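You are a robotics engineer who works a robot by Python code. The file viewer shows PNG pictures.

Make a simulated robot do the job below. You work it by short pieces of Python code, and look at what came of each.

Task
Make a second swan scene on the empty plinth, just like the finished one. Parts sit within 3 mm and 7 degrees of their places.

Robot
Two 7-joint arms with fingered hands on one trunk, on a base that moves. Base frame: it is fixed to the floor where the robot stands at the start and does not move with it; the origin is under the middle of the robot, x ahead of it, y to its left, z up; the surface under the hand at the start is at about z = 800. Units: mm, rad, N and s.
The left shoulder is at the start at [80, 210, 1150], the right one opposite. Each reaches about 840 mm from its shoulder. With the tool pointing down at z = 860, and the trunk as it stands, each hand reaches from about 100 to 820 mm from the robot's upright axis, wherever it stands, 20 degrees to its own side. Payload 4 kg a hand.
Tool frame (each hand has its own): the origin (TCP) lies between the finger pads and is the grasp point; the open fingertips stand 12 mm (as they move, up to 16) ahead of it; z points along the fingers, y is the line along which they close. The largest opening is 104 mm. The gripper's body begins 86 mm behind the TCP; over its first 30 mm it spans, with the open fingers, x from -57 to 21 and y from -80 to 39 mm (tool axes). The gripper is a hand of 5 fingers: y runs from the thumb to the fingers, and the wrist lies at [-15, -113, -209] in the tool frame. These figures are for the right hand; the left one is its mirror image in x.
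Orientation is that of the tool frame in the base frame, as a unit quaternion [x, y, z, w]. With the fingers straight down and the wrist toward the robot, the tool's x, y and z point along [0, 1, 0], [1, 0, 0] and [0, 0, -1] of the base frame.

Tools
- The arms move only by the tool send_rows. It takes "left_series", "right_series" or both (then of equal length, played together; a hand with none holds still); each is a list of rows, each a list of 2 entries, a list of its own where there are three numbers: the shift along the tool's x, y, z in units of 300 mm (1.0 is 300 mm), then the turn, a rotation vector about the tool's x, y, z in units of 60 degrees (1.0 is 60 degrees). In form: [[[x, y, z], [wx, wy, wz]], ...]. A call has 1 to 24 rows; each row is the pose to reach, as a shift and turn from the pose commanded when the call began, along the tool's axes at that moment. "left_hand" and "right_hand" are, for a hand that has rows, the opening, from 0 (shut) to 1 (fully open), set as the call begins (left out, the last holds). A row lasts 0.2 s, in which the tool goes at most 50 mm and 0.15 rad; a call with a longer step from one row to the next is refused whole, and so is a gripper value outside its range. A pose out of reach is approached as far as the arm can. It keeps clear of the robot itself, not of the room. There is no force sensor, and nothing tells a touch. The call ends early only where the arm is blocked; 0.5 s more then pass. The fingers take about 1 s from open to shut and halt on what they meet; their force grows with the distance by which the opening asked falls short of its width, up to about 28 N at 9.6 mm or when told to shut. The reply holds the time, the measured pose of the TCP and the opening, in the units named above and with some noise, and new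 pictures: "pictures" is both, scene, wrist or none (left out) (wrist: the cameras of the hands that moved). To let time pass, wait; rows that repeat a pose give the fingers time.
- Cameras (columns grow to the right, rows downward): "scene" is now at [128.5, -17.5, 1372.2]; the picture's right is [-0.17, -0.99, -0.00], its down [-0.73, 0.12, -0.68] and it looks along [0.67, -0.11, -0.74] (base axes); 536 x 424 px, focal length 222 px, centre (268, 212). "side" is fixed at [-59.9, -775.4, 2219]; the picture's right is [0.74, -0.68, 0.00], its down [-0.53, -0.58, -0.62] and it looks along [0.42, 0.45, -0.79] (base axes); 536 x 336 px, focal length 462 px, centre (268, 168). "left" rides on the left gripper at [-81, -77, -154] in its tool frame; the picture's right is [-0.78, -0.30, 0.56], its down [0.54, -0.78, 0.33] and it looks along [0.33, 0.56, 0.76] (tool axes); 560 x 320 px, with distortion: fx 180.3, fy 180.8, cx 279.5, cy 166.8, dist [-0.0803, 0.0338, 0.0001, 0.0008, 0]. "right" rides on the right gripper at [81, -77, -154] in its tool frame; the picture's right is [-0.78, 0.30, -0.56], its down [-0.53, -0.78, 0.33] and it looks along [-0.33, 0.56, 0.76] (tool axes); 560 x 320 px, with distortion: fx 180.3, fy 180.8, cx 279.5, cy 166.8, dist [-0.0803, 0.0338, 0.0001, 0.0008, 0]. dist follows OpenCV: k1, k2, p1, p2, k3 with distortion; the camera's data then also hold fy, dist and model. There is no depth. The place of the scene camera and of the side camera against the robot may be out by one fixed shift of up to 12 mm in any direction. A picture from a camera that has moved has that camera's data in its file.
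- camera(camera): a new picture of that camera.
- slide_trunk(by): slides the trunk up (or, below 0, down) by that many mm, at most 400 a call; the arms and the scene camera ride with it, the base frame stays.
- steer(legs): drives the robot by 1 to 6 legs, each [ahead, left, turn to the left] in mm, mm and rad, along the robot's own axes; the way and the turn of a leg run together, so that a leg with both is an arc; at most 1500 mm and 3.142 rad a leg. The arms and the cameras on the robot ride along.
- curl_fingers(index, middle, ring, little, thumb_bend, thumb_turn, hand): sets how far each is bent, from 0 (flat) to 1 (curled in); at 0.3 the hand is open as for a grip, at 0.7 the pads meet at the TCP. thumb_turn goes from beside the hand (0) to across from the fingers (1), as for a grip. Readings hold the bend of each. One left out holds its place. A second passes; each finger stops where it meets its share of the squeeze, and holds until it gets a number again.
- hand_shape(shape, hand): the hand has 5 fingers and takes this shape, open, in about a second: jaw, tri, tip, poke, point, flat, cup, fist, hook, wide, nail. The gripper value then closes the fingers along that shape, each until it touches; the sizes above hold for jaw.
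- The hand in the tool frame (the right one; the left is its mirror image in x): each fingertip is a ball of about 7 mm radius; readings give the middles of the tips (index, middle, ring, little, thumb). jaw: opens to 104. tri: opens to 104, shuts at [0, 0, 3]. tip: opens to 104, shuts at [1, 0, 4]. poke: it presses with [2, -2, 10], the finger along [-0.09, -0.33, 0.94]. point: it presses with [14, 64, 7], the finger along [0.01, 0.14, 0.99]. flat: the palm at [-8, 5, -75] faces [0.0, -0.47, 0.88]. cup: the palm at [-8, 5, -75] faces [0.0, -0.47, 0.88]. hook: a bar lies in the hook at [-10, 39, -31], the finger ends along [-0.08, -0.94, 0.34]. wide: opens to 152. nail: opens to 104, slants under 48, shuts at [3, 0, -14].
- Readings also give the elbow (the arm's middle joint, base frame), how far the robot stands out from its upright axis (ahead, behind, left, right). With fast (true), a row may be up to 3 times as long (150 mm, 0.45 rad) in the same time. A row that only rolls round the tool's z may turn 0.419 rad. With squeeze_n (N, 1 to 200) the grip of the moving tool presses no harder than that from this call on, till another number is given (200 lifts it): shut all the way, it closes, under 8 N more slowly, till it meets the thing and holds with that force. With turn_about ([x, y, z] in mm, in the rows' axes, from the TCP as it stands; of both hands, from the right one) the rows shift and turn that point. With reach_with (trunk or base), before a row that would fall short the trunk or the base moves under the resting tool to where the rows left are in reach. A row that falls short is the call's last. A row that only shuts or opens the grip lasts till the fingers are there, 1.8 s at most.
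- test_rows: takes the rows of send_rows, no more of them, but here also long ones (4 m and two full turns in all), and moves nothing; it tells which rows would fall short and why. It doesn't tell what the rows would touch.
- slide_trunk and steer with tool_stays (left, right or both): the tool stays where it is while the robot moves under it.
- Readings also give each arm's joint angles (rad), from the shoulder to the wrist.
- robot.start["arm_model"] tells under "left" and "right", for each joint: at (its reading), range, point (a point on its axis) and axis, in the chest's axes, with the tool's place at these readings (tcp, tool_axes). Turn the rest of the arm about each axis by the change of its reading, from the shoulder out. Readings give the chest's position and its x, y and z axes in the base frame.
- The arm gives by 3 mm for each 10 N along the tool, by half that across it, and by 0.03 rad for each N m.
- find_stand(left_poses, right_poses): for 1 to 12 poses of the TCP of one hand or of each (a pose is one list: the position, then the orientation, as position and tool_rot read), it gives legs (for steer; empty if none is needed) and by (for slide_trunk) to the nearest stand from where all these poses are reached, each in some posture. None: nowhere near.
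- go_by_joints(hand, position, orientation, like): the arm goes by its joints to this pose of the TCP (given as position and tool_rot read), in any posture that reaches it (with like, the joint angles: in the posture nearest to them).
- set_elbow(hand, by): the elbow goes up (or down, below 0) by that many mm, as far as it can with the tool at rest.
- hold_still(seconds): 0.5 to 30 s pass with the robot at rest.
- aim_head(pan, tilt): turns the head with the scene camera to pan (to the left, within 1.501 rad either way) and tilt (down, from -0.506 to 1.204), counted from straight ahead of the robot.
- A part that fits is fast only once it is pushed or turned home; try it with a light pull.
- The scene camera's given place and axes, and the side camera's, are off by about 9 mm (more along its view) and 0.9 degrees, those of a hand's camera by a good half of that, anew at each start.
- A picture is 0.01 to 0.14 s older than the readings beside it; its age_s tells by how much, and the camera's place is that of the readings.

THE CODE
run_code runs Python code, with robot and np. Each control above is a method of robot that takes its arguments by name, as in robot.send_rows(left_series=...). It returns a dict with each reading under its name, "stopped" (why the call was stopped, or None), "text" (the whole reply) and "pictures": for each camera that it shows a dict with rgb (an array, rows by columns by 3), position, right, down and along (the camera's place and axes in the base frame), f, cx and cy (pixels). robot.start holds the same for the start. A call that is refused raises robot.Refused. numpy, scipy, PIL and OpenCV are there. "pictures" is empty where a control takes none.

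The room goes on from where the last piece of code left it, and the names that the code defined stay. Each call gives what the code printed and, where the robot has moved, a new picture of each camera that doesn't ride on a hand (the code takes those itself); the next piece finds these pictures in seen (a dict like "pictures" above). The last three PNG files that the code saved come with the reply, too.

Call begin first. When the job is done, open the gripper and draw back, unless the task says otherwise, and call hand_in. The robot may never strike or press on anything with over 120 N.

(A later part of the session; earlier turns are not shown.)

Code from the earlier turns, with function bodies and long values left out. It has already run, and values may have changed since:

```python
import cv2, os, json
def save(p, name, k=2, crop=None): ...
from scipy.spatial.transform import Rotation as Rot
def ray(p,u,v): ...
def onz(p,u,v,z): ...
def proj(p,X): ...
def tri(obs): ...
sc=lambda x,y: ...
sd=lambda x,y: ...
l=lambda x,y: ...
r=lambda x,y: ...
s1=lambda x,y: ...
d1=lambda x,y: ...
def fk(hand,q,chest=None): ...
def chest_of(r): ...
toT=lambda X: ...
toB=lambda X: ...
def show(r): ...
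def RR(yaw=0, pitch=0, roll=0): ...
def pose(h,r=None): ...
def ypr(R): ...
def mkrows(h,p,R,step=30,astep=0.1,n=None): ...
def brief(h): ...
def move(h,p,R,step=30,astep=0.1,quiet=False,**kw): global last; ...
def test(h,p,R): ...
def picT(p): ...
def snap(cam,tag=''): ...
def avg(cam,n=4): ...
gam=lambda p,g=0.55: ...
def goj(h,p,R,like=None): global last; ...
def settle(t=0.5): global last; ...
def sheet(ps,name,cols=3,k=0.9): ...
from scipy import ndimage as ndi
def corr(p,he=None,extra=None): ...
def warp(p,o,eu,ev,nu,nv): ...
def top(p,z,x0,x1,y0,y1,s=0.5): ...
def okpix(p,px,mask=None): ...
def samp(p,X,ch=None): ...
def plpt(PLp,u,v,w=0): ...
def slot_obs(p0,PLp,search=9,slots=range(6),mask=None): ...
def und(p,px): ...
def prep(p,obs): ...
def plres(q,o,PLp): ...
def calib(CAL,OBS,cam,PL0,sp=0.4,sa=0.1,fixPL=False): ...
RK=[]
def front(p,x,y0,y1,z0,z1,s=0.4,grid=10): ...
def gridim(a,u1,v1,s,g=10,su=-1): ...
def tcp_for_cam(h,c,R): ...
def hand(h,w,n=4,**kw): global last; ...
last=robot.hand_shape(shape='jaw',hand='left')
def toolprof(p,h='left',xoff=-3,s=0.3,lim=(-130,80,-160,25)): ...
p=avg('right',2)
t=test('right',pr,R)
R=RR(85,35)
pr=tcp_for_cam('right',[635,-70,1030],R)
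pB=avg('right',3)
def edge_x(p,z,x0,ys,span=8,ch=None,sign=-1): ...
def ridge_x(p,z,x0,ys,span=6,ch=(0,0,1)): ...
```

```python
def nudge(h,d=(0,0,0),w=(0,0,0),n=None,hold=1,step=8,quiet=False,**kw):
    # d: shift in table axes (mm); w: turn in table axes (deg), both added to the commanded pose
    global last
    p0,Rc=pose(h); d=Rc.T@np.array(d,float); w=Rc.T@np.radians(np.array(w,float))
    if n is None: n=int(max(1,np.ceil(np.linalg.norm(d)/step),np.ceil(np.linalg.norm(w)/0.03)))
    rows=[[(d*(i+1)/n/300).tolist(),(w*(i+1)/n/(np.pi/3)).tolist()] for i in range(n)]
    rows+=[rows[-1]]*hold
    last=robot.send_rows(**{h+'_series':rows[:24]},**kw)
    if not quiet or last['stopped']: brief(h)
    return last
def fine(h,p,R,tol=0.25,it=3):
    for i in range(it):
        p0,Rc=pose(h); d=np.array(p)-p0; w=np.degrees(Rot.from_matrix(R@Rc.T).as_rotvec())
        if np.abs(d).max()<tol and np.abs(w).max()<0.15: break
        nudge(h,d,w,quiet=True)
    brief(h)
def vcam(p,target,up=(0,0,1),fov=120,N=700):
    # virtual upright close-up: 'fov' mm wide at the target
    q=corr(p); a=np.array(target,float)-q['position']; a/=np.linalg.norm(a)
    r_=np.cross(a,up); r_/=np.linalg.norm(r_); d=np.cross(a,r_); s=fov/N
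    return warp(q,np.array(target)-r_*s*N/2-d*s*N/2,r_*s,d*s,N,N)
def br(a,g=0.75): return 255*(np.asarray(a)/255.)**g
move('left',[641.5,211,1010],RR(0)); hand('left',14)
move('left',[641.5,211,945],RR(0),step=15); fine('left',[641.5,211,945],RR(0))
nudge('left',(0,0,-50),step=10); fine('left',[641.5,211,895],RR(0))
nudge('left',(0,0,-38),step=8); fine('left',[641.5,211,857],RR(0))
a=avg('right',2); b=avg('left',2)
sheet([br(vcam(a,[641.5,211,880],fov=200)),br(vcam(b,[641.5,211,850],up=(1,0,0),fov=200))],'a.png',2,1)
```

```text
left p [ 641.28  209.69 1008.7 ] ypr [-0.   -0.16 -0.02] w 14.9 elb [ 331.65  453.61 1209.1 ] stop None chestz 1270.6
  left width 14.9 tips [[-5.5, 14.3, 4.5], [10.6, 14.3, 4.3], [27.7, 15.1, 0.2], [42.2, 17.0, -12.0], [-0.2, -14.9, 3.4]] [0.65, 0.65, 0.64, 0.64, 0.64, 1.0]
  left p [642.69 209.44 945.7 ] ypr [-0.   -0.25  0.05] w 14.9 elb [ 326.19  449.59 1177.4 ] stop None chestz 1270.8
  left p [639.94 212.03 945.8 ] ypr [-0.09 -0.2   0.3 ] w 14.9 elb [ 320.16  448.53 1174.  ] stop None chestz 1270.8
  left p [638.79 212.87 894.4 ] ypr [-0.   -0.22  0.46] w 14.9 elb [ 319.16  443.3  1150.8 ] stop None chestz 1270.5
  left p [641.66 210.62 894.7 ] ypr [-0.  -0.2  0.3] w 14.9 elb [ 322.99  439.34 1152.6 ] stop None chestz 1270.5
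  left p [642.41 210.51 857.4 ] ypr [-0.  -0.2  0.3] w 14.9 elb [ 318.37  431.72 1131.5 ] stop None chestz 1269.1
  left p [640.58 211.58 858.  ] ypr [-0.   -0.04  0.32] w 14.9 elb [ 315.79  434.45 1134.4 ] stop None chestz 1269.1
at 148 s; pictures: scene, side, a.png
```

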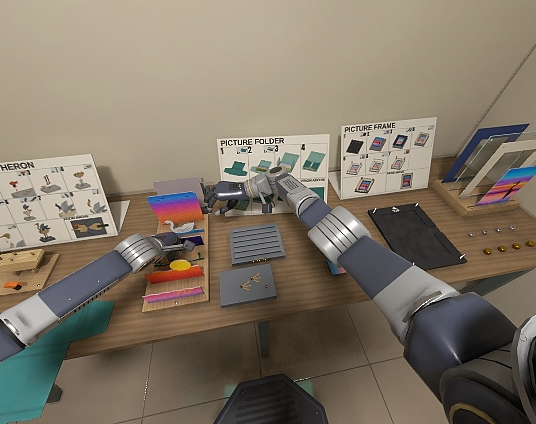

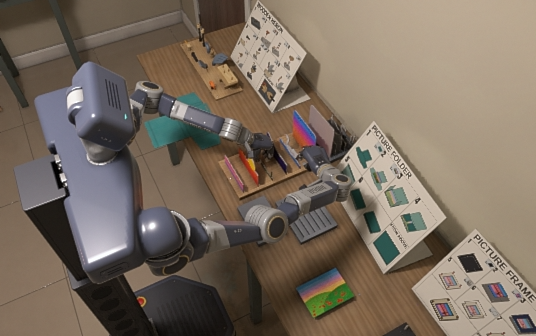

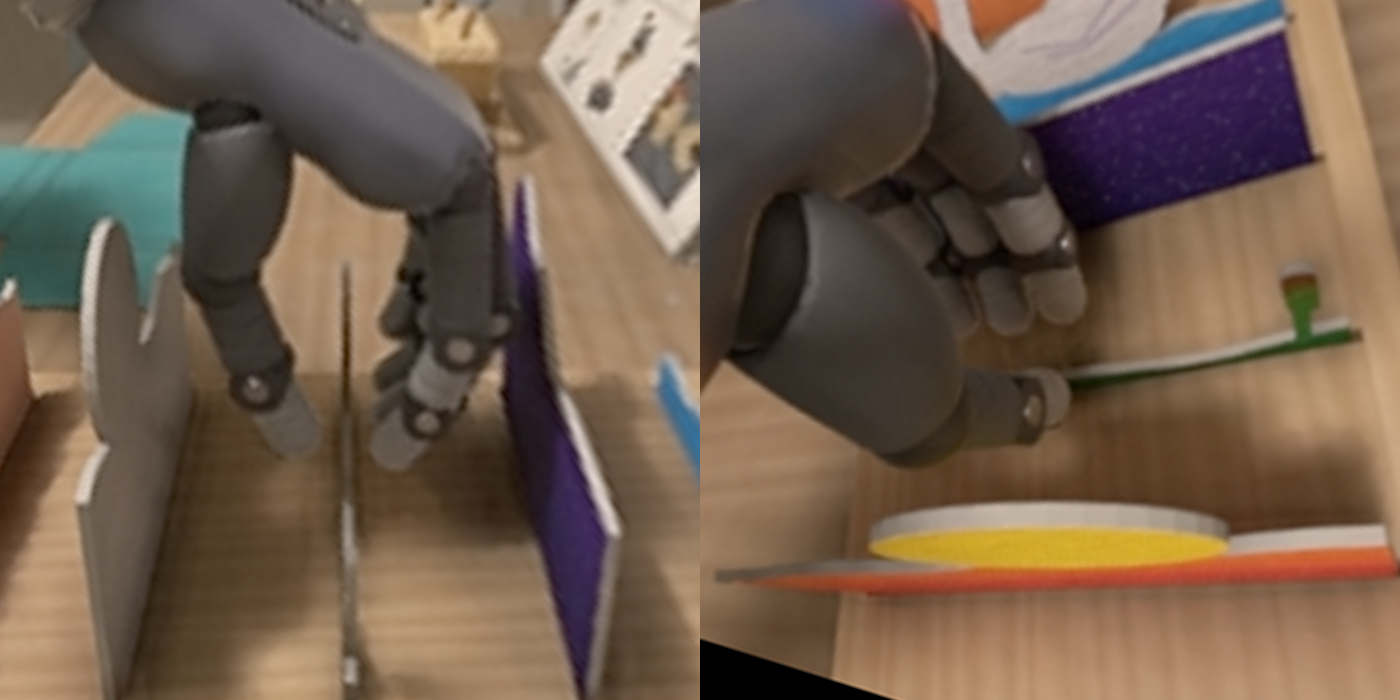

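```python
def st(h='left'):
    p,R=pose(h); return np.r_[p,ypr(R)]
for d in [(0,0,0)]*3+[(0.4,0,0)]*5+[(-0.4,0,0)]*6+[(0,0,-0.5)]*5+[(0,0,0.5)]*5:
    nudge('left',d,quiet=True); print(d,st(),last['left_joint angles'],last['chest position'],last['t'])
```

```text
(0, 0, 0) [640.51 211.46 857.9   -0.    -0.04   0.32] [0.934, 1.073, -1.826, 1.525, 0.522, -0.892, 0.981] [90.6, -24.0, 1269.1] 148.5
(0, 0, 0) [640.53 211.36 857.9   -0.    -0.04   0.32] [0.934, 1.073, -1.826, 1.525, 0.522, -0.892, 0.981] [90.6, -24.0, 1269.1] 149.0
(0, 0, 0) [640.51 211.46 857.9   -0.    -0.04   0.32] [0.934, 1.073, -1.826, 1.525, 0.522, -0.892, 0.981] [90.6, -24.0, 1269.1] 149.5
(0.4, 0, 0) [641.26 211.34 855.4   -0.    -0.04   0.32] [0.93, 1.075, -1.824, 1.522, 0.525, -0.892, 0.979] [90.6, -24.0, 1269.1] 150.0
(0.4, 0, 0) [641.36 211.37 855.5   -0.    -0.04   0.32] [0.93, 1.075, -1.824, 1.522, 0.525, -0.892, 0.979] [90.6, -24.0, 1269.1] 150.5
(0.4, 0, 0) [641.53 211.1  857.2   -0.    -0.04   0.32] [0.93, 1.075, -1.822, 1.518, 0.529, -0.888, 0.976] [90.6, -24.0, 1269.1] 151.0
(0.4, 0, 0) [641.55 211.01 857.3   -0.    -0.04   0.32] [0.93, 1.077, -1.822, 1.518, 0.529, -0.888, 0.976] [90.6, -24.0, 1269.1] 151.5
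(0.4, 0, 0) [643.17 211.53 855.9   -0.    -0.04   0.32] [0.927, 1.077, -1.82, 1.515, 0.531, -0.888, 0.974] [90.6, -24.0, 1269.1] 152.0
(-0.4, 0, 0) [643.27 211.56 856.    -0.    -0.04   0.32] [0.927, 1.077, -1.82, 1.515, 0.531, -0.888, 0.976] [90.6, -24.0, 1269.1] 152.5
(-0.4, 0, 0) [641.47 211.71 856.9   -0.    -0.04   0.32] [0.93, 1.077, -1.822, 1.52, 0.529, -0.89, 0.976] [90.6, -24.0, 1269.1] 153.0
(-0.4, 0, 0) [641.47 211.71 856.8   -0.    -0.04   0.32] [0.93, 1.075, -1.822, 1.52, 0.529, -0.89, 0.976] [90.6, -24.0, 1269.1] 153.5
(-0.4, 0, 0) [641.42 211.9  856.8   -0.    -0.11   0.23] [0.932, 1.073, -1.822, 1.522, 0.525, -0.89, 0.976] [90.6, -24.0, 1269.1] 154.2
(-0.4, 0, 0) [641.59 212.05 856.8   -0.    -0.04   0.32] [0.932, 1.075, -1.822, 1.522, 0.525, -0.89, 0.976] [90.6, -24.0, 1269.1] 154.7
(-0.4, 0, 0) [641.31 211.56 856.9   -0.    -0.04   0.32] [0.932, 1.072, -1.824, 1.524, 0.522, -0.892, 0.979] [90.6, -24.0, 1269.1] 155.4
(0, 0, -0.5) [641.26 211.34 856.8   -0.    -0.04   0.32] [0.932, 1.072, -1.824, 1.524, 0.522, -0.892, 0.979] [90.6, -24.0, 1269.1] 155.9
(0, 0, -0.5) [641.33 211.46 856.8   -0.    -0.04   0.32] [0.932, 1.072, -1.824, 1.524, 0.522, -0.892, 0.979] [90.6, -24.0, 1269.1] 156.4
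(0, 0, -0.5) [640.5  212.28 854.8   -0.    -0.04   0.32] [0.932, 1.07, -1.824, 1.522, 0.52, -0.89, 0.979] [90.6, -24.0, 1269.1] 156.9
(0, 0, -0.5) [641.18 211.63 853.9   -0.    -0.04   0.32] [0.932, 1.068, -1.826, 1.52, 0.518, -0.89, 0.979] [90.6, -24.0, 1269.1] 157.4
(0, 0, -0.5) [641.09 211.61 853.9   -0.    -0.04   0.32] [0.932, 1.068, -1.826, 1.52, 0.518, -0.89, 0.979] [90.6, -24.0, 1269.1] 157.9
(0, 0, 0.5) [641.18 211.63 853.9   -0.    -0.04   0.32] [0.932, 1.068, -1.826, 1.52, 0.518, -0.89, 0.979] [90.6, -24.0, 1269.1] 158.4
(0, 0, 0.5) [639.37 211.47 854.5   -0.    -0.04   0.32] [0.934, 1.068, -1.826, 1.52, 0.52, -0.888, 0.977] [90.6, -24.0, 1269.1] 158.9
(0, 0, 0.5) [639.44 211.59 854.5   -0.    -0.04   0.32] [0.934, 1.068, -1.826, 1.52, 0.52, -0.888, 0.977] [90.6, -24.0, 1269.1] 159.4
(0, 0, 0.5) [640.9  213.11 856.    -0.    -0.04   0.32] [0.935, 1.07, -1.824, 1.524, 0.522, -0.89, 0.976] [90.6, -24.0, 1269.1] 159.9
(0, 0, 0.5) [640.8  213.08 856.2   -0.    -0.04   0.32] [0.935, 1.07, -1.824, 1.524, 0.522, -0.892, 0.976] [90.6, -24.0, 1269.1] 160.4
at 160 s; pictures: scene, side
```

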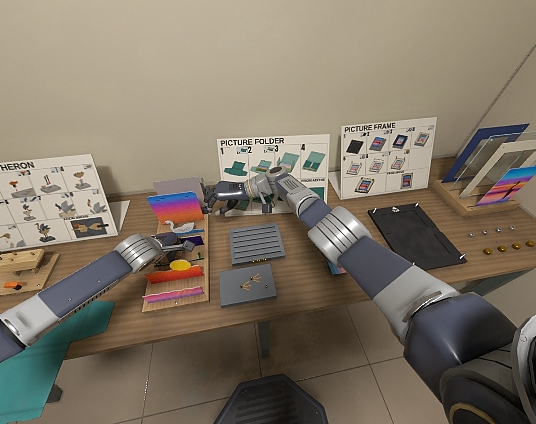

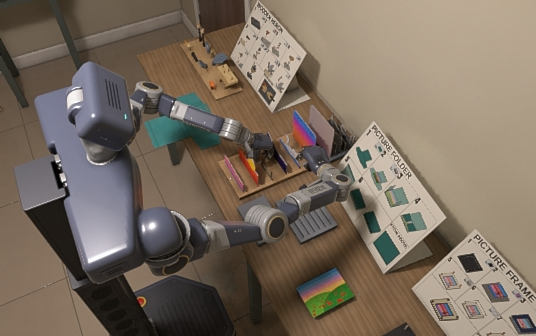

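```python
ref=avg('right',2)
def vg(p):
    q=dict(ref); q['rgb']=p['rgb']
    return vcam(q,[641.5,211,880],fov=140,N=700).mean(2).astype(np.float32)
g0=vg(ref)
save(g0,'a.png',1)
def track(g):
    out=[]
    for (x0,y0,x1,y1) in [(170,340,310,510),(380,300,540,520)]:
        W=np.array([[1,0,x0],[0,1,y0]],np.float32)
        cc,W=cv2.findTransformECC(g0[y0:y1,x0:x1],g,W,cv2.MOTION_TRANSLATION,(3,100,1e-6),None,5)
        out.append([(W[0,2]-x0)*0.2,-(W[1,2]-y0)*0.2])
    return np.mean(out,0)
cum=np.zeros(3)
for d in [(0.3,0,0)]*6+[(-0.3,0,0)]*8+[(0,0,0.5)]*4+[(0,0,-0.5)]*4:
    nudge('left',d,quiet=True,hold=2); cum+=d; print(cum,track(vg(avg('right',1))),st()[:3])
```

```text
[0.3 0.  0. ] [0.76 0.91] [641.16 211.73 856.9 ]
[0.6 0.  0. ] [0.35 0.57] [640.97 211.68 856.8 ]
[0.9 0.  0. ] [0.38 0.6 ] [641.06 211.7  856.9 ]
[1.2 0.  0. ] [1.3  0.72] [642.29 212.13 857.8 ]
[1.5 0.  0. ] [1.24 0.07] [641.26 211.34 855.7 ]
[1.8 0.  0. ] [1.2  0.02] [641.29 211.25 855.7 ]
[1.5 0.  0. ] [1.24 0.07] [641.29 211.25 855.7 ]
[1.2 0.  0. ] [1.25 0.02] [641.29 211.25 855.7 ]
[0.9 0.  0. ] [1.24 0.06] [641.29 211.25 855.7 ]
[0.6 0.  0. ] [0.14 0.15] [640.58 211.16 856.3 ]
[0.3 0.  0. ] [0.17 0.18] [640.65 211.29 856.3 ]
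[-0.  0.  0.] [0.18 0.16] [640.65 211.29 856.3 ]
[-0.3  0.   0. ] [0.17 0.16] [640.65 211.29 856.3 ]
[-0.6  0.   0. ] [-0.89  0.47] [639.2  211.32 857.2 ]
[-0.6  0.   0.5] [-0.9   0.41] [639.3  211.34 857.1 ]
[-0.6  0.   1. ] [-0.97  1.27] [638.46 212.16 857.8 ]
[-0.6  0.   1.5] [-0.95  1.21] [638.46 212.16 857.8 ]
[-0.6  0.   2. ] [-1.12  2.02] [639.44 211.18 857.6 ]
[-0.6  0.   1.5] [-1.03  2.09] [640.01 212.57 857.7 ]
[-0.6  0.   1. ] [-0.18  1.1 ] [639.15 211.1  856.5 ]
[-0.6  0.   0.5] [-0.22  1.13] [639.03 211.17 856.6 ]
[-0.6  0.   0. ] [-0.25  0.39] [639.71 210.94 854.7 ]
at 176 s; pictures: scene, side, a.png
```

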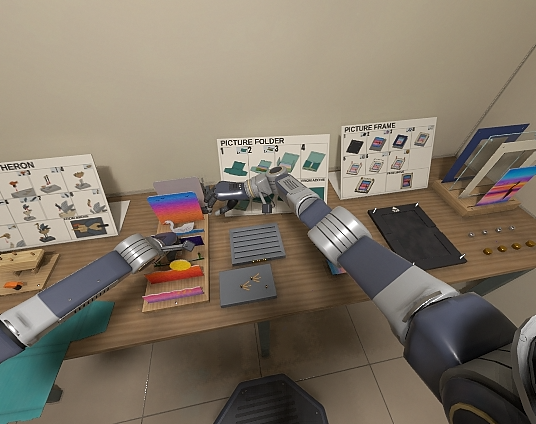

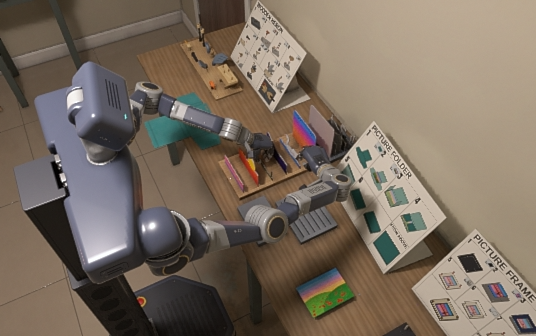

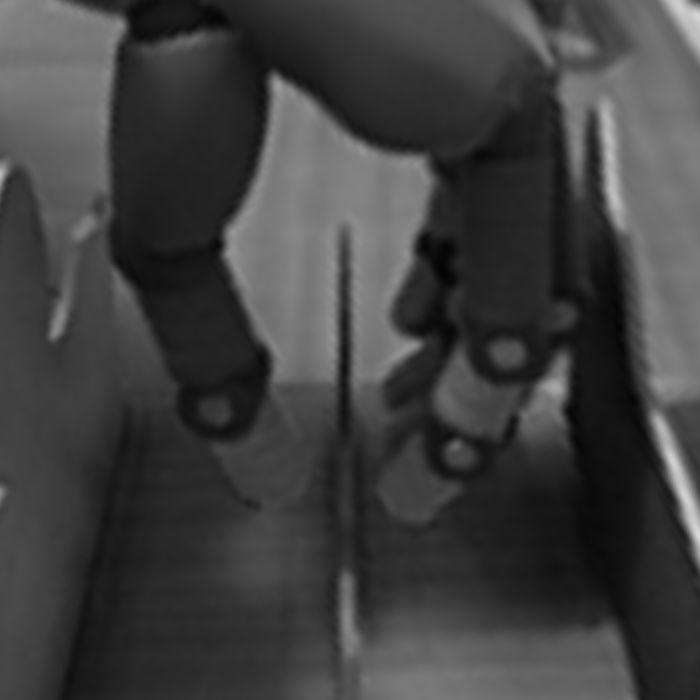

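```python
nudge('left',(0.5,0,-19),step=5,hold=2)
def mktrack(ref,target,boxes,fov=140,N=700):
    def vg(p):
        q=dict(ref); q['rgb']=p['rgb']
        return vcam(q,target,fov=fov,N=N).mean(2).astype(np.float32)
    g0=vg(ref); Ws=[np.array([[1,0,b[0]],[0,1,b[1]]],np.float32) for b in boxes]
    def track(p):
        g=vg(p); out=[]
        for i,(x0,y0,x1,y1) in enumerate(boxes):
            try:
                cc,Ws[i]=cv2.findTransformECC(g0[y0:y1,x0:x1],g,Ws[i],cv2.MOTION_TRANSLATION,(3,100,1e-6),None,5)
            except cv2.error: pass
            out.append([(Ws[i][0,2]-x0)*fov/N,-(Ws[i][1,2]-y0)*fov/N])
        return np.array(out).ravel()
    return track,g0
ref=avg('right',2)
track,g0=mktrack(ref,[641.5,211,865],[(180,380,260,470),(420,420,500,500),(130,20,270,160)])
save(br(vcam(ref,[641.5,211,865],fov=140)),'a.png',1)
for i in range(3):
    nudge('left',(0,0,-1.1),quiet=True,hold=2); print(i,track(avg('right',1)),st()[:3],last['left_fingertips'][0],last['left_fingertips'][4])
```

```text
left p [640.   211.01 837.1 ] ypr [-0.   -0.04  0.32] w 14.9 elb [ 312.    426.84 1122.3 ] stop None chestz 1268.8
0 [-0.11 -0.63 -0.06 -0.65 -0.08 -0.63] [639.9 211.4 836.6] [-5.5, 14.3, 4.5] [-0.2, -14.9, 3.4]
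1 [-0.24 -1.58 -0.16 -1.61 -0.22 -1.81] [640.19 211.89 835.8 ] [-5.5, 14.3, 4.5] [-0.2, -14.9, 3.4]
2 [ 0.28 -2.77  0.19 -2.78  0.3  -3.46] [640.71 211.09 835.4 ] [-5.5, 14.3, 4.5] [-0.2, -14.9, 3.4]
at 179 s; pictures: scene, side, a.png
```

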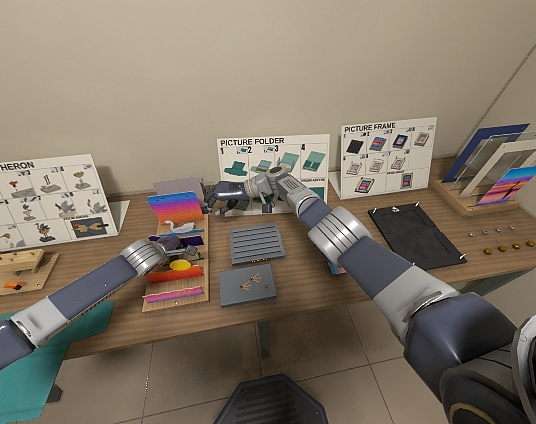

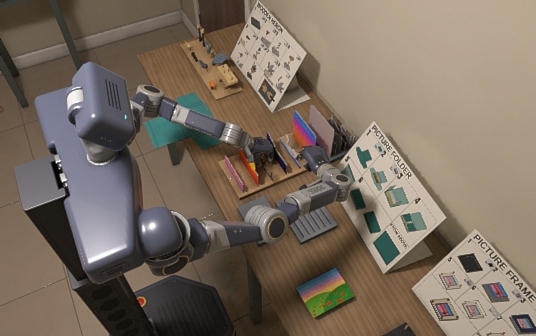

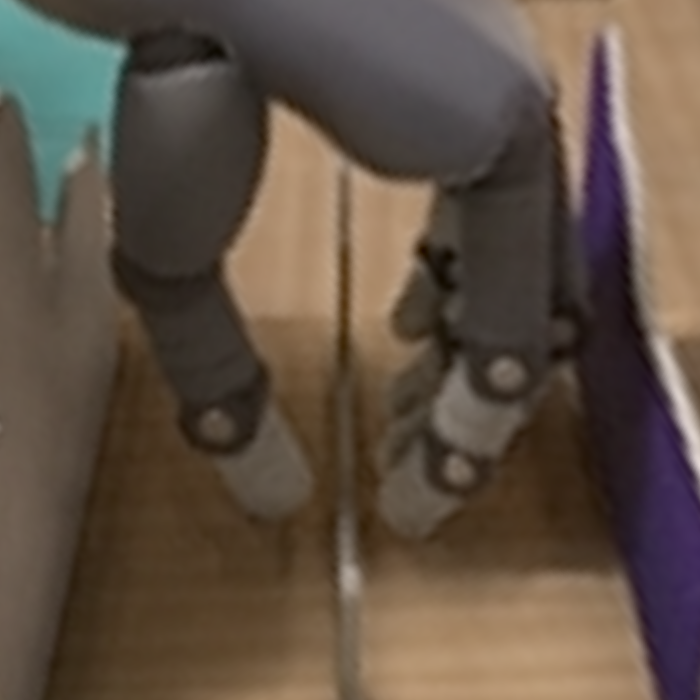

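```python
prev=track(avg('right',1)); slow=0
for i in range(7):
    nudge('left',(0,0,-1.1),quiet=True,hold=2); t=track(avg('right',1))
    print(i,t,st(),last['left_fingertips'][0],last['left_fingertips'][1],last['left_fingertips'][4])
    slow=slow+1 if prev[3]-t[3]<0.4 else 0
    prev=t
    if slow>=2: break
a=avg('right',2); b=avg('left',2)
sheet([br(vcam(a,[641.5,211,865],fov=160)),br(vcam(b,[641.5,200,830],up=(1,0,0),fov=160))],'a.png',2,1)
```

```text
0 [ 0.08 -3.67 -0.07 -3.65  0.04 -4.49] [639.39 211.78 834.1   -0.    -0.04   0.32] [-5.5, 14.3, 4.5] [10.6, 14.3, 4.3] [-0.2, -14.9, 3.4]
1 [ 0.29 -4.37  0.12 -4.56  0.09 -5.68] [640.19 211.48 832.3   -0.    -0.04   0.32] [-5.5, 14.3, 4.5] [10.6, 14.3, 4.3] [-0.2, -14.9, 3.4]
2 [ 0.37 -4.52  0.17 -4.65  0.19 -5.86] [640.22 211.38 832.2   -0.     0.05   0.25] [-5.5, 14.3, 4.5] [10.6, 14.3, 4.3] [-0.2, -14.9, 3.4]
3 [ 1.33 -4.85  0.33 -4.45  0.75 -5.64] [639.93 211.3  832.6   -0.    -0.11   0.23] [-5.5, 14.3, 4.5] [10.6, 14.3, 4.3] [-0.4, -13.6, 3.0]
at 182 s; pictures: scene, side, a.png
```

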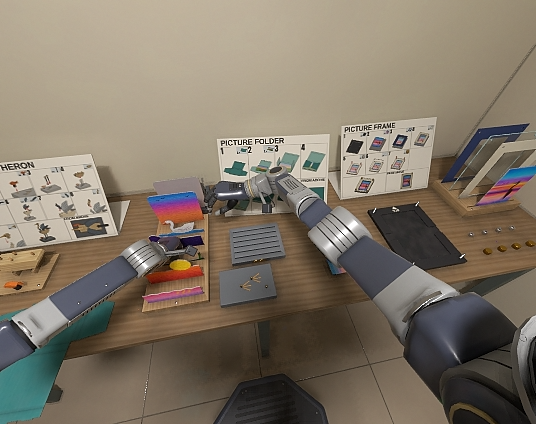

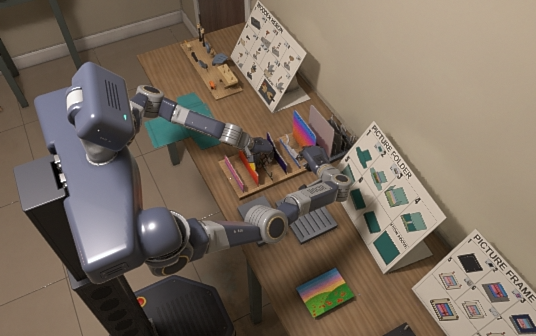

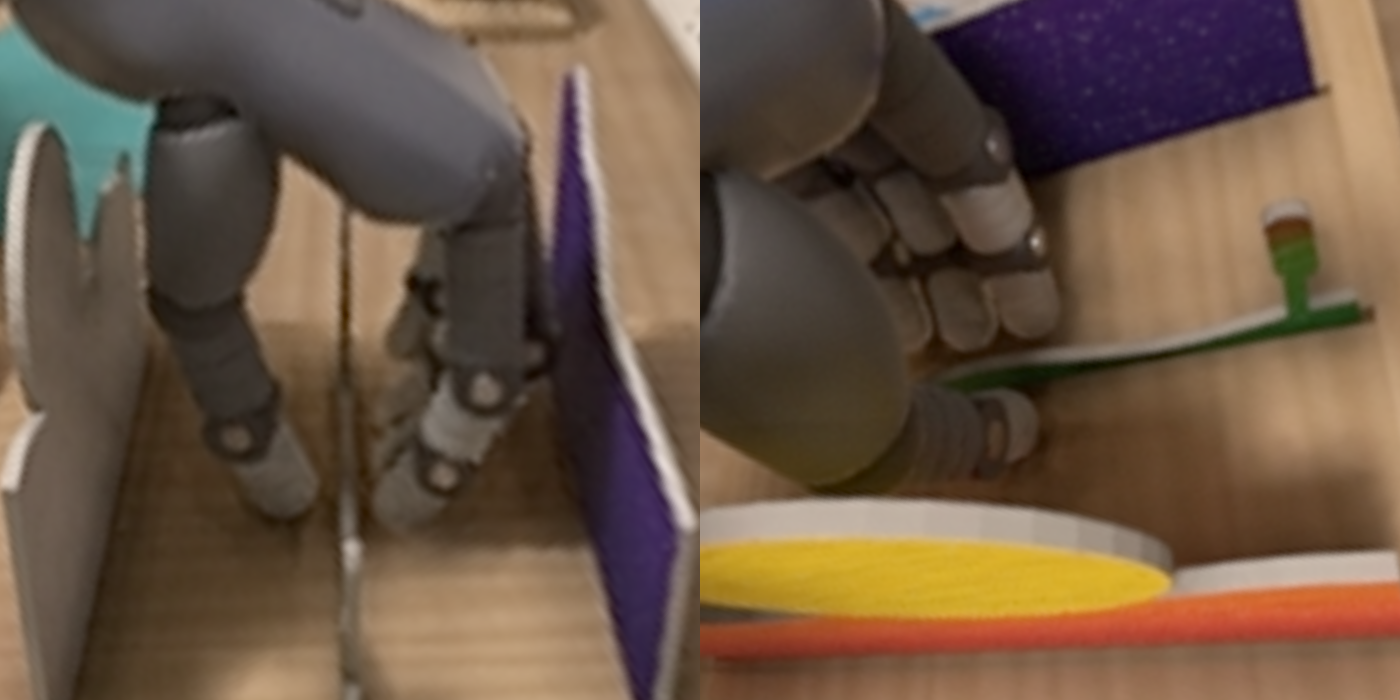

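```python
nudge('left',(0,0,2.0),hold=2); print(track(avg('right',1)))
hand('left',0,6,squeeze_n=18); print(track(avg('right',1)),st())
a0=avg('right',2); b0=avg('left',2)
nudge('left',(0,0,3.5),step=1.2,hold=2); print(last['left_fingertips'])
a=avg('right',2); b=avg('left',2)
def vtool(p,h,pt,fov=160,N=700,up=(1,0,0)):
    P0=toT(p['read'][h+'_position']); return vcam(p,P0+np.array(pt),up=up,fov=fov,N=N)
sheet([br(vcam(a0,[641.5,180,835],fov=140)),br(vtool(b0,'left',[0,-30,-5],120)),br(vcam(a,[641.5,180,835],fov=140)),br(vtool(b,'left',[0,-30,-5],120))],'a.png',2,0.9)
```

```text
left p [639.93 211.3  832.3 ] ypr [-0.   -0.04  0.32] w 15.1 elb [ 314.09  426.36 1118.7 ] stop None chestz 1268.7
[ 0.49 -4.74 -0.19 -4.66  0.17 -5.69]
  left width 0.0 tips [[-4.3, 6.2, 4.0], [10.5, 5.3, 4.0], [28.0, 2.5, 0.4], [43.3, 1.7, -11.5], [0.5, -7.5, 3.4]] [0.7, 0.7, 0.71, 0.72, 0.7, 1.0]
[-1.76 -4.49 -5.28 -8.    2.43 -5.1 ] [639.94 210.48 832.2   -0.25   0.03   0.41]
  left p [641.43 211.49 834.6 ] ypr [-0.09 -0.02  0.16] w 0.0 elb [ 310.81  428.6  1121.4 ] stop None chestz 1268.8
[[-6.2, 6.0, 3.7], [10.5, 5.3, 4.0], [28.2, 3.0, 1.2], [43.3, 1.7, -11.5], [0.5, -7.5, 3.4]]
at 185 s; pictures: scene, side, a.png
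```

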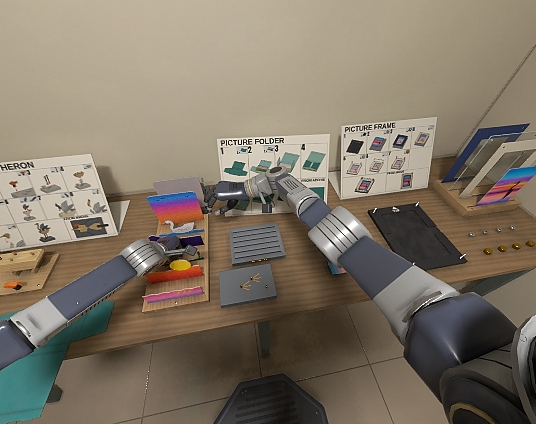

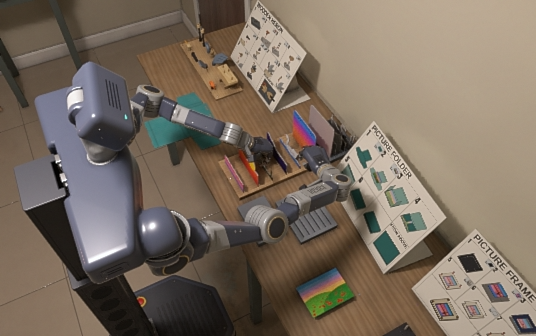

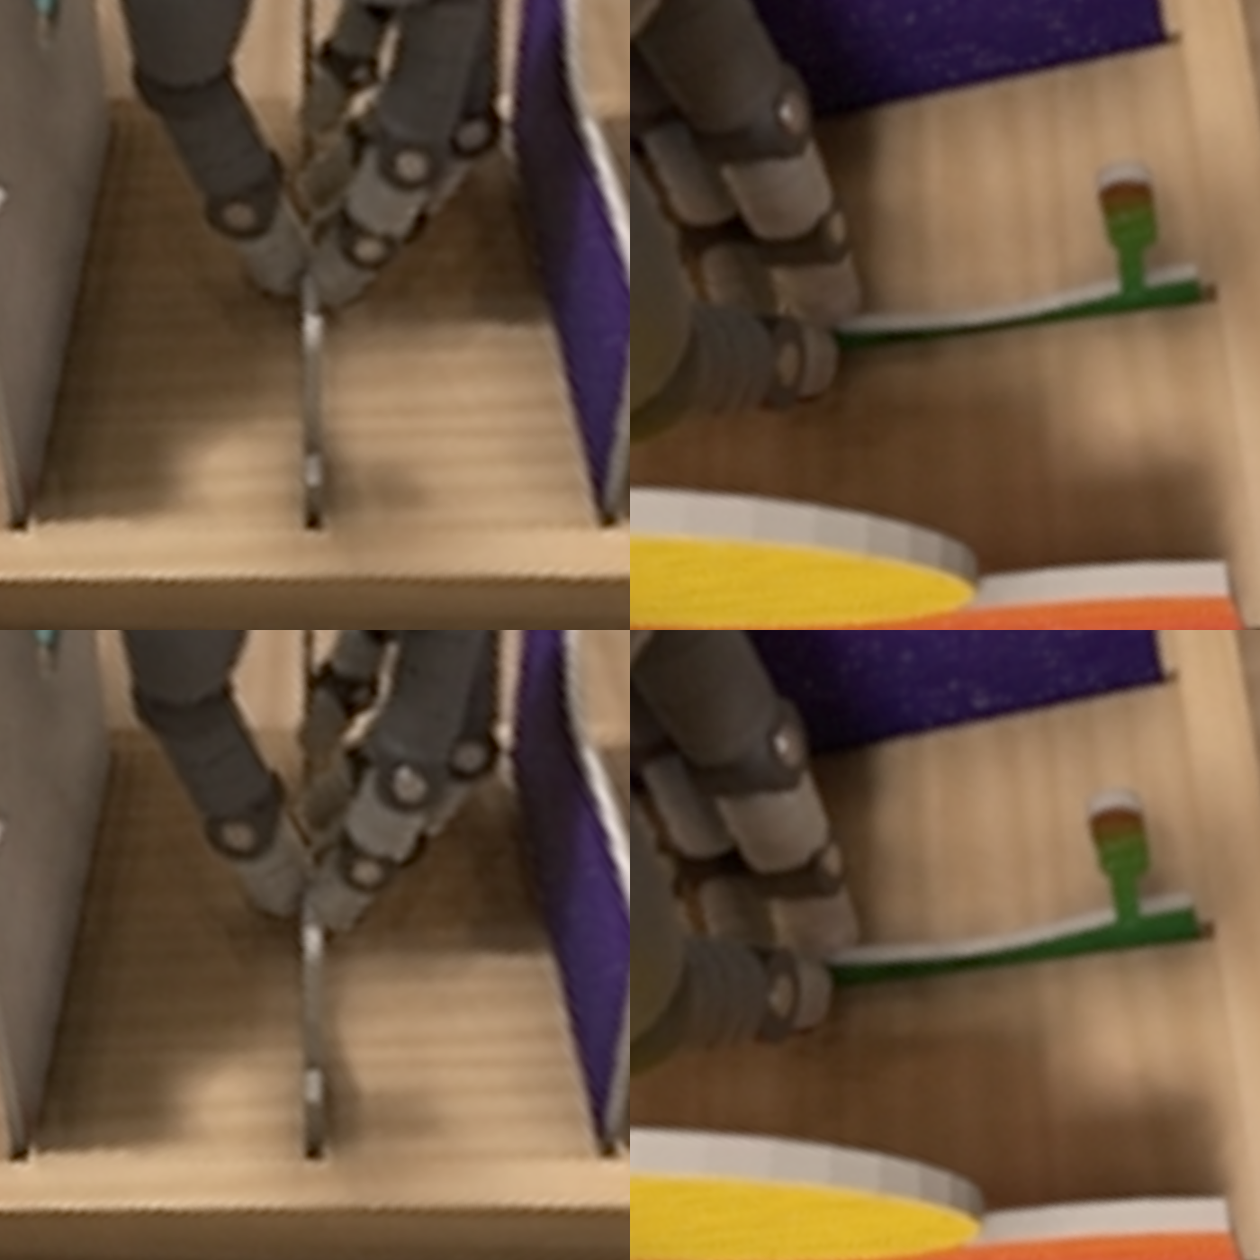

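```python
ims=[]
for dz in (4,5,8):
    nudge('left',(0,0,dz),step=1.5,hold=2); print(last['left_fingertips'])
    a=avg('right',2); b=avg('left',2)
    ims+=[br(vcam(a,[641.5,180,845],fov=140)),br(vtool(b,'left',[0,-30,-5],130))]
sheet(ims[0::2]+ims[1::2],'a.png',3,0.75)
```

```text
left p [641.59 210.5  839.2 ] ypr [-0.09 -0.02  0.16] w 0.0 elb [ 317.02  426.61 1123.1 ] stop None chestz 1268.8
[[-6.2, 6.0, 3.7], [10.5, 5.3, 4.0], [28.2, 3.0, 1.2], [43.3, 1.7, -11.5], [0.5, -7.5, 3.4]]
  left p [641.26 211.34 844.9 ] ypr [-0.09 -0.02  0.16] w 0.0 elb [ 313.82  428.56 1125.2 ] stop None chestz 1268.8
[[-6.2, 6.0, 3.7], [10.5, 5.3, 4.0], [28.2, 3.0, 1.2], [43.3, 1.7, -11.5], [0.5, -7.5, 3.4]]
  left p [640.92 211.46 850.9 ] ypr [-0.09 -0.13  0.39] w 0.0 elb [ 315.7   432.05 1129.  ] stop None chestz 1268.8
[[-6.2, 6.0, 3.7], [10.5, 5.3, 4.0], [26.6, 0.7, -1.1], [43.3, 1.7, -11.5], [-0.2, -6.3, 3.1]]
at 190 s; pictures: scene, side, a.png
```

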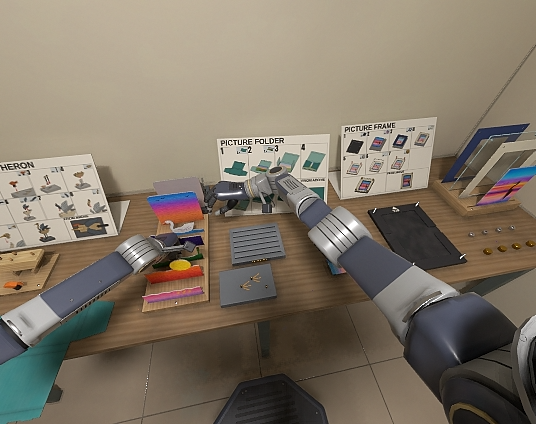

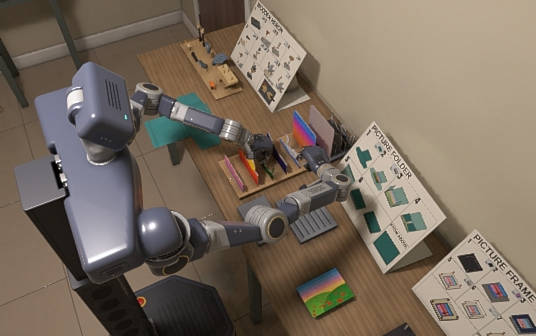

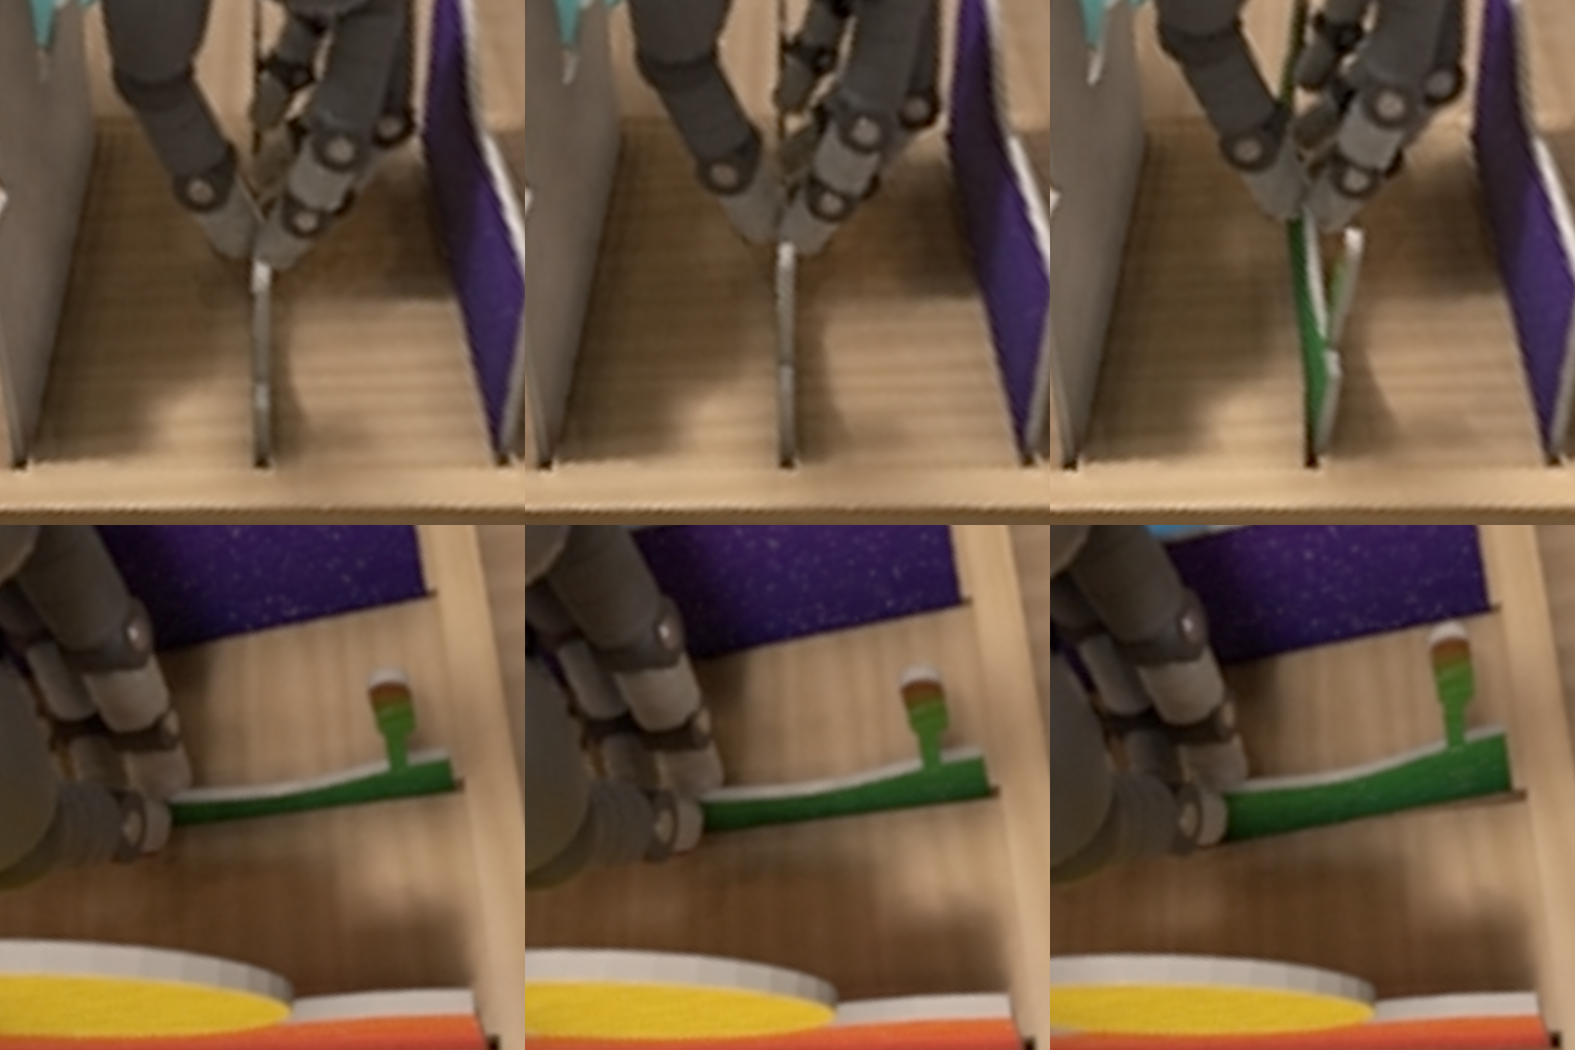

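```python
b1=avg('left',2); a1=avg('right',2)
settle(3.0); print(last['left_fingertips'])
b2=avg('left',2); a2=avg('right',2)
def same(p,ref):
    q=dict(ref); q['rgb']=p['rgb']; return q
i1=vtool(b1,'left',[0,-40,-5],100); i2=vtool(same(b2,b1),'left',[0,-40,-5],100)
j1=vcam(a1,[641.5,180,860],fov=140); j2=vcam(same(a2,a1),[641.5,180,860],fov=140)
sheet([br(i2),np.clip(128+4*(i2-i1),0,255),br(j2),np.clip(128+4*(j2-j1),0,255)],'a.png',2,0.9)
```

```text
[[-6.2, 6.0, 3.7], [10.5, 5.3, 4.0], [28.1, 0.9, -1.3], [43.3, 1.7, -11.5], [-0.2, -6.3, 3.1]]
at 193 s; pictures: scene, side, a.png
```

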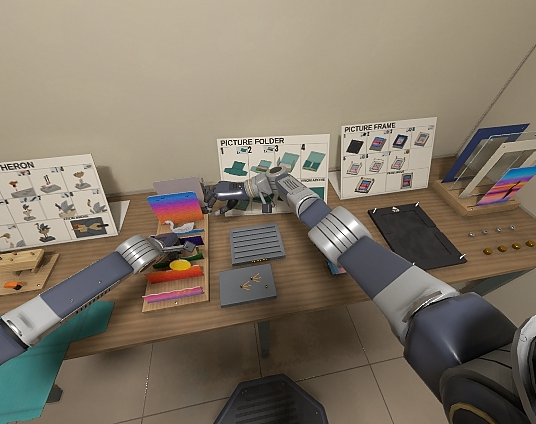

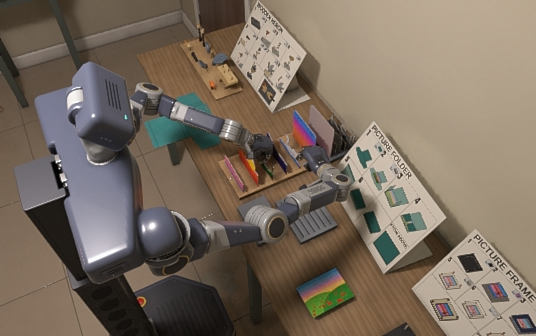

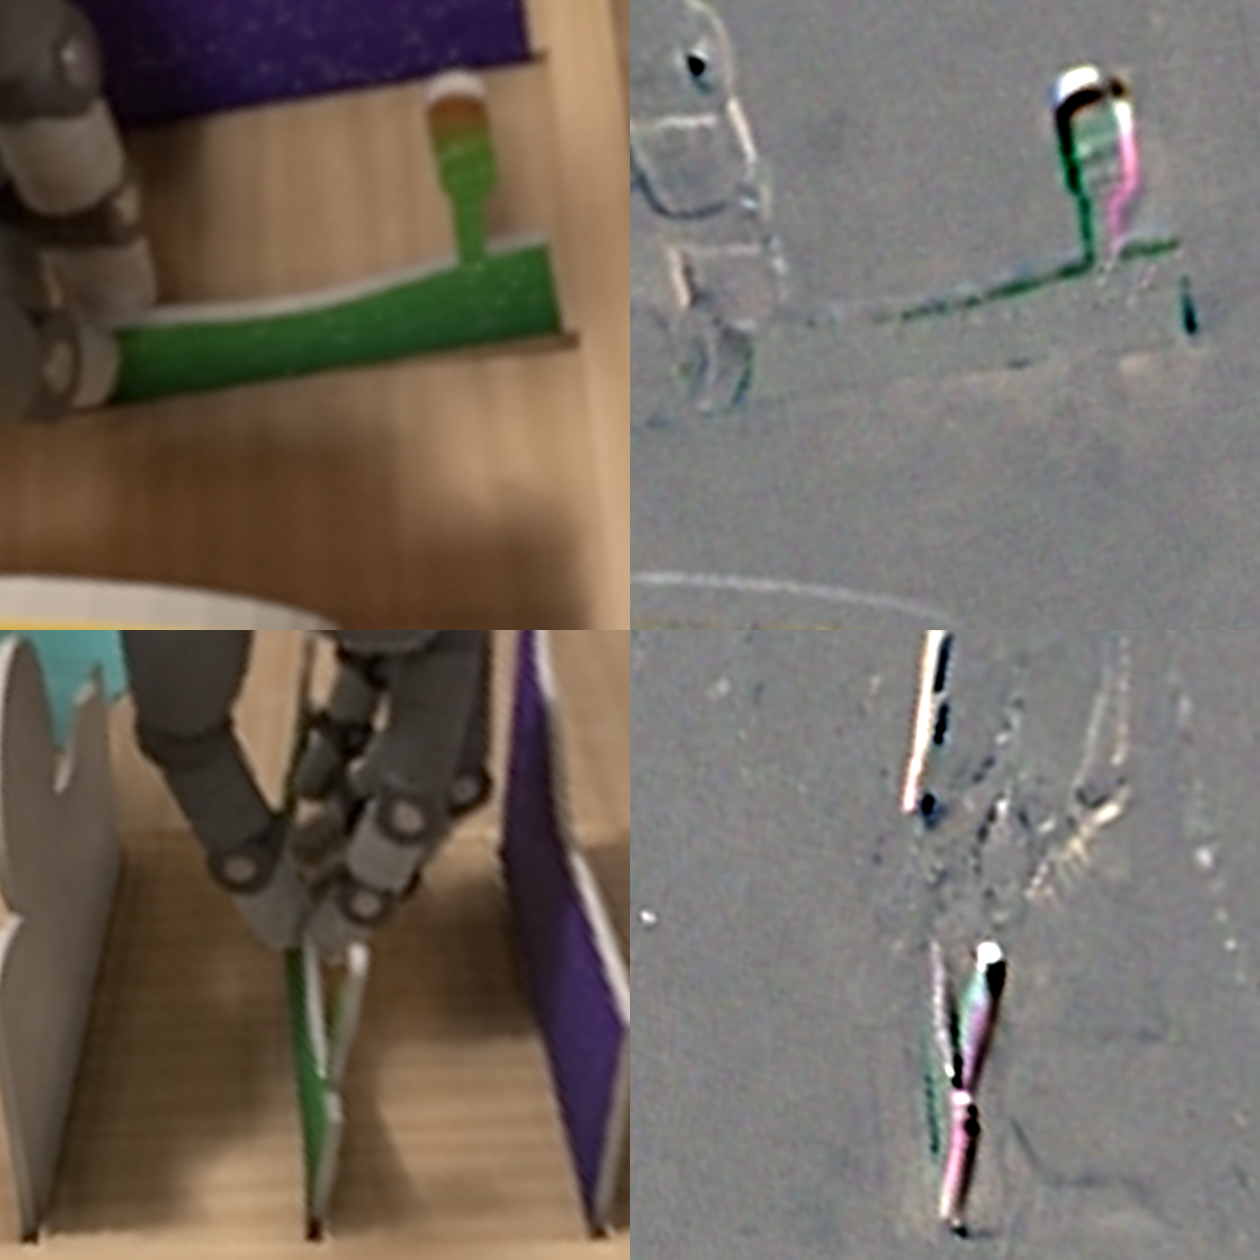

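```python
def trk(pa,pb,box,fn):
    g0=fn(pa).mean(2).astype(np.float32); g=fn(same(pb,pa)).mean(2).astype(np.float32)
    x0,y0,x1,y1=box; W=np.array([[1,0,x0],[0,1,y0]],np.float32)
    cc,W=cv2.findTransformECC(g0[y0:y1,x0:x1],g,W,cv2.MOTION_TRANSLATION,(3,100,1e-6),None,5)
    return np.array([W[0,2]-x0,W[1,2]-y0])
fn=lambda p:vtool(p,'left',[0,-40,-5],100)
print(trk(b1,b2,(470,70,560,240),fn)/7)
for i in range(2):
    settle(1.0); b3=avg('left',2); print(last['t'],trk(b1,b3,(470,70,560,240),fn)/7,trk(b1,b3,(540,290,640,350),fn)/7,last['left_fingertips'])
```

```text
[-1.69 -0.55]
194.1 [-1.7  -0.55] [ 0.25 -0.19] [[-6.2, 6.0, 3.7], [10.5, 5.3, 4.0], [28.1, 0.9, -1.3], [43.3, 1.7, -11.5], [-0.2, -6.3, 3.1]]
195.1 [-1.7  -0.55] [ 0.26 -0.24] [[-6.2, 6.0, 3.7], [10.5, 5.3, 4.0], [28.1, 0.9, -1.3], [43.3, 1.7, -11.5], [-0.2, -6.3, 3.1]]
at 195 s; pictures: scene, side
```

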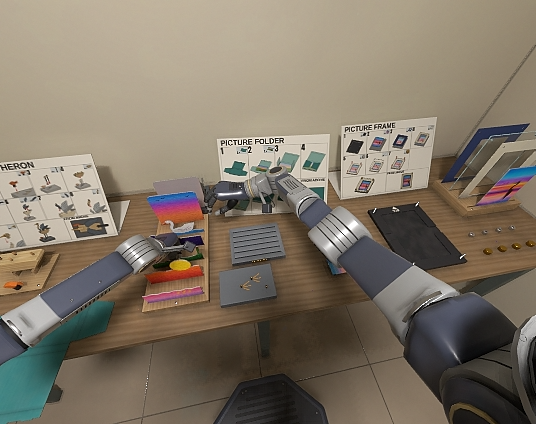

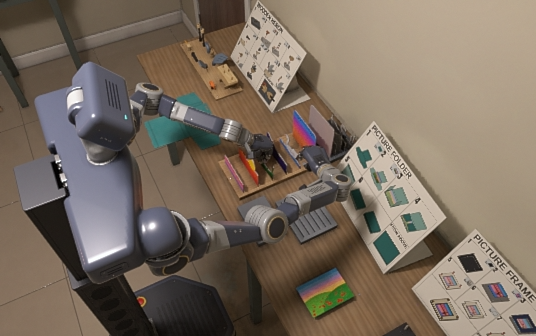

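```python
R=RR(88,28); move('right',tcp_for_cam('right',[620,-200,1030],R),R,step=25)
R=RR(90,20); pr=tcp_for_cam('right',[600,-305,965],R); print(pr)
t=test('right',pr,R); assert 'every row is in reach' in t['text']
move('right',pr+[0,0,40],R,step=25); move('right',pr,R,step=15)
pR0=avg('right',3); save(pR0,'a.png',2.5)
nudge('left',(0,0,105),step=7,hold=1)
b=avg('left',1); print(trk(b1,b,(470,70,560,240),fn)/7,last['left_fingertips'])
save(br(vtool(b,'left',[0,-30,-5],200)),'b.png',1)
```

```text
right p [703.87 -63.57 928.7 ] ypr [87.99 27.89  0.48] w 7.2 elb [ 415.14 -279.19 1111.8 ] stop None chestz 1269.5
[ 681.   -179.97  846.62]
right hand would fall short: row 4 (row 4: joint 4 at its end (1 is at the shoulder); short by 25.0 mm and 0.017 rad; the last pose is in reach with the trunk moved by -50.0 mm; with reach_with the robot looks for a place from which the rows are in reach)
right fingertips at the last pose, as now bent (base frame): [[611.0, -334.0, 847.0], [628.0, -337.0, 847.0], [643.0, -341.0, 851.0], [657.0, -348.0, 864.0], [612.0, -356.0, 840.0]]
Traceback (most recent call last):
  File "code40", line 4, in <module>
    t=test('right',pr,R); assert 'every row is in reach' in t['text']
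                                 ^^^^^^^^^^^^^^^^^^^^^^^^^^^^^^^^^^^^
AssertionError
at 197 s; pictures: scene, side
```

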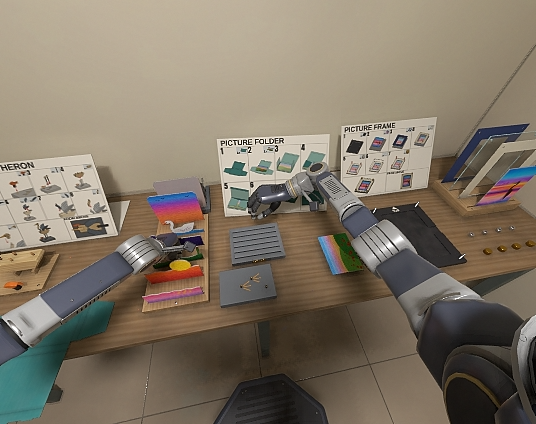

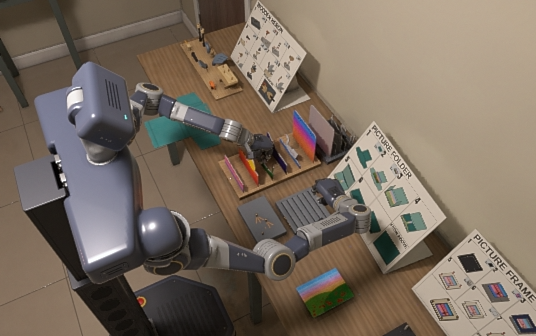

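```python
nudge('left',(0,0,115),step=7,hold=1)
last=robot.slide_trunk(by=-90,tool_stays='both'); show(last)
b=avg('left',1); print(last['left_fingertips'])
fnT=lambda p:vtool(p,'left',[0,-40,-5],100)
sheet([br(fnT(b3)),br(fnT(b))],'b.png',2,1)
R=RR(90,20); pr=tcp_for_cam('right',[600,-305,965],R)
t=test('right',pr,R)
```

```text
left p [641.27 212.48 967.1 ] ypr [-0.09 -0.13  0.39] w 0.0 elb [ 324.21  455.17 1186.  ] stop None chestz 1267.7
stopped None t 203.4 base [86.9, -23.2, -0.268] chest z 1183.1
left T [641.05 212.94 967.2 ] [0.792, 0.61, 0.002, -0.001] w 0.0 elbowT [ 334.    461.98 1149.1 ] [0.935, 1.459, -1.494, 1.759, 0.984, -1.234, 0.883]
right T [703.61 -62.19 930.6 ] [0.142, 0.96, 0.239, 0.031] w 7.2 elbowT [ 413.66 -304.7  1036.4 ] [0.309, 1.108, -0.747, 0.651, 1.78, -1.463, -1.466]
[[-8.5, 5.6, 3.2], [9.6, 5.6, 3.8], [26.5, -1.0, -0.6], [43.3, 1.7, -11.5], [-1.0, -6.6, 3.6]]
every row is in reach
right fingertips at the last pose, as now bent (base frame): [[611.0, -335.0, 845.0], [627.0, -339.0, 846.0], [643.0, -343.0, 849.0], [657.0, -349.0, 862.0], [611.0, -357.0, 839.0]]
at 203 s; pictures: scene, side, b.png
```

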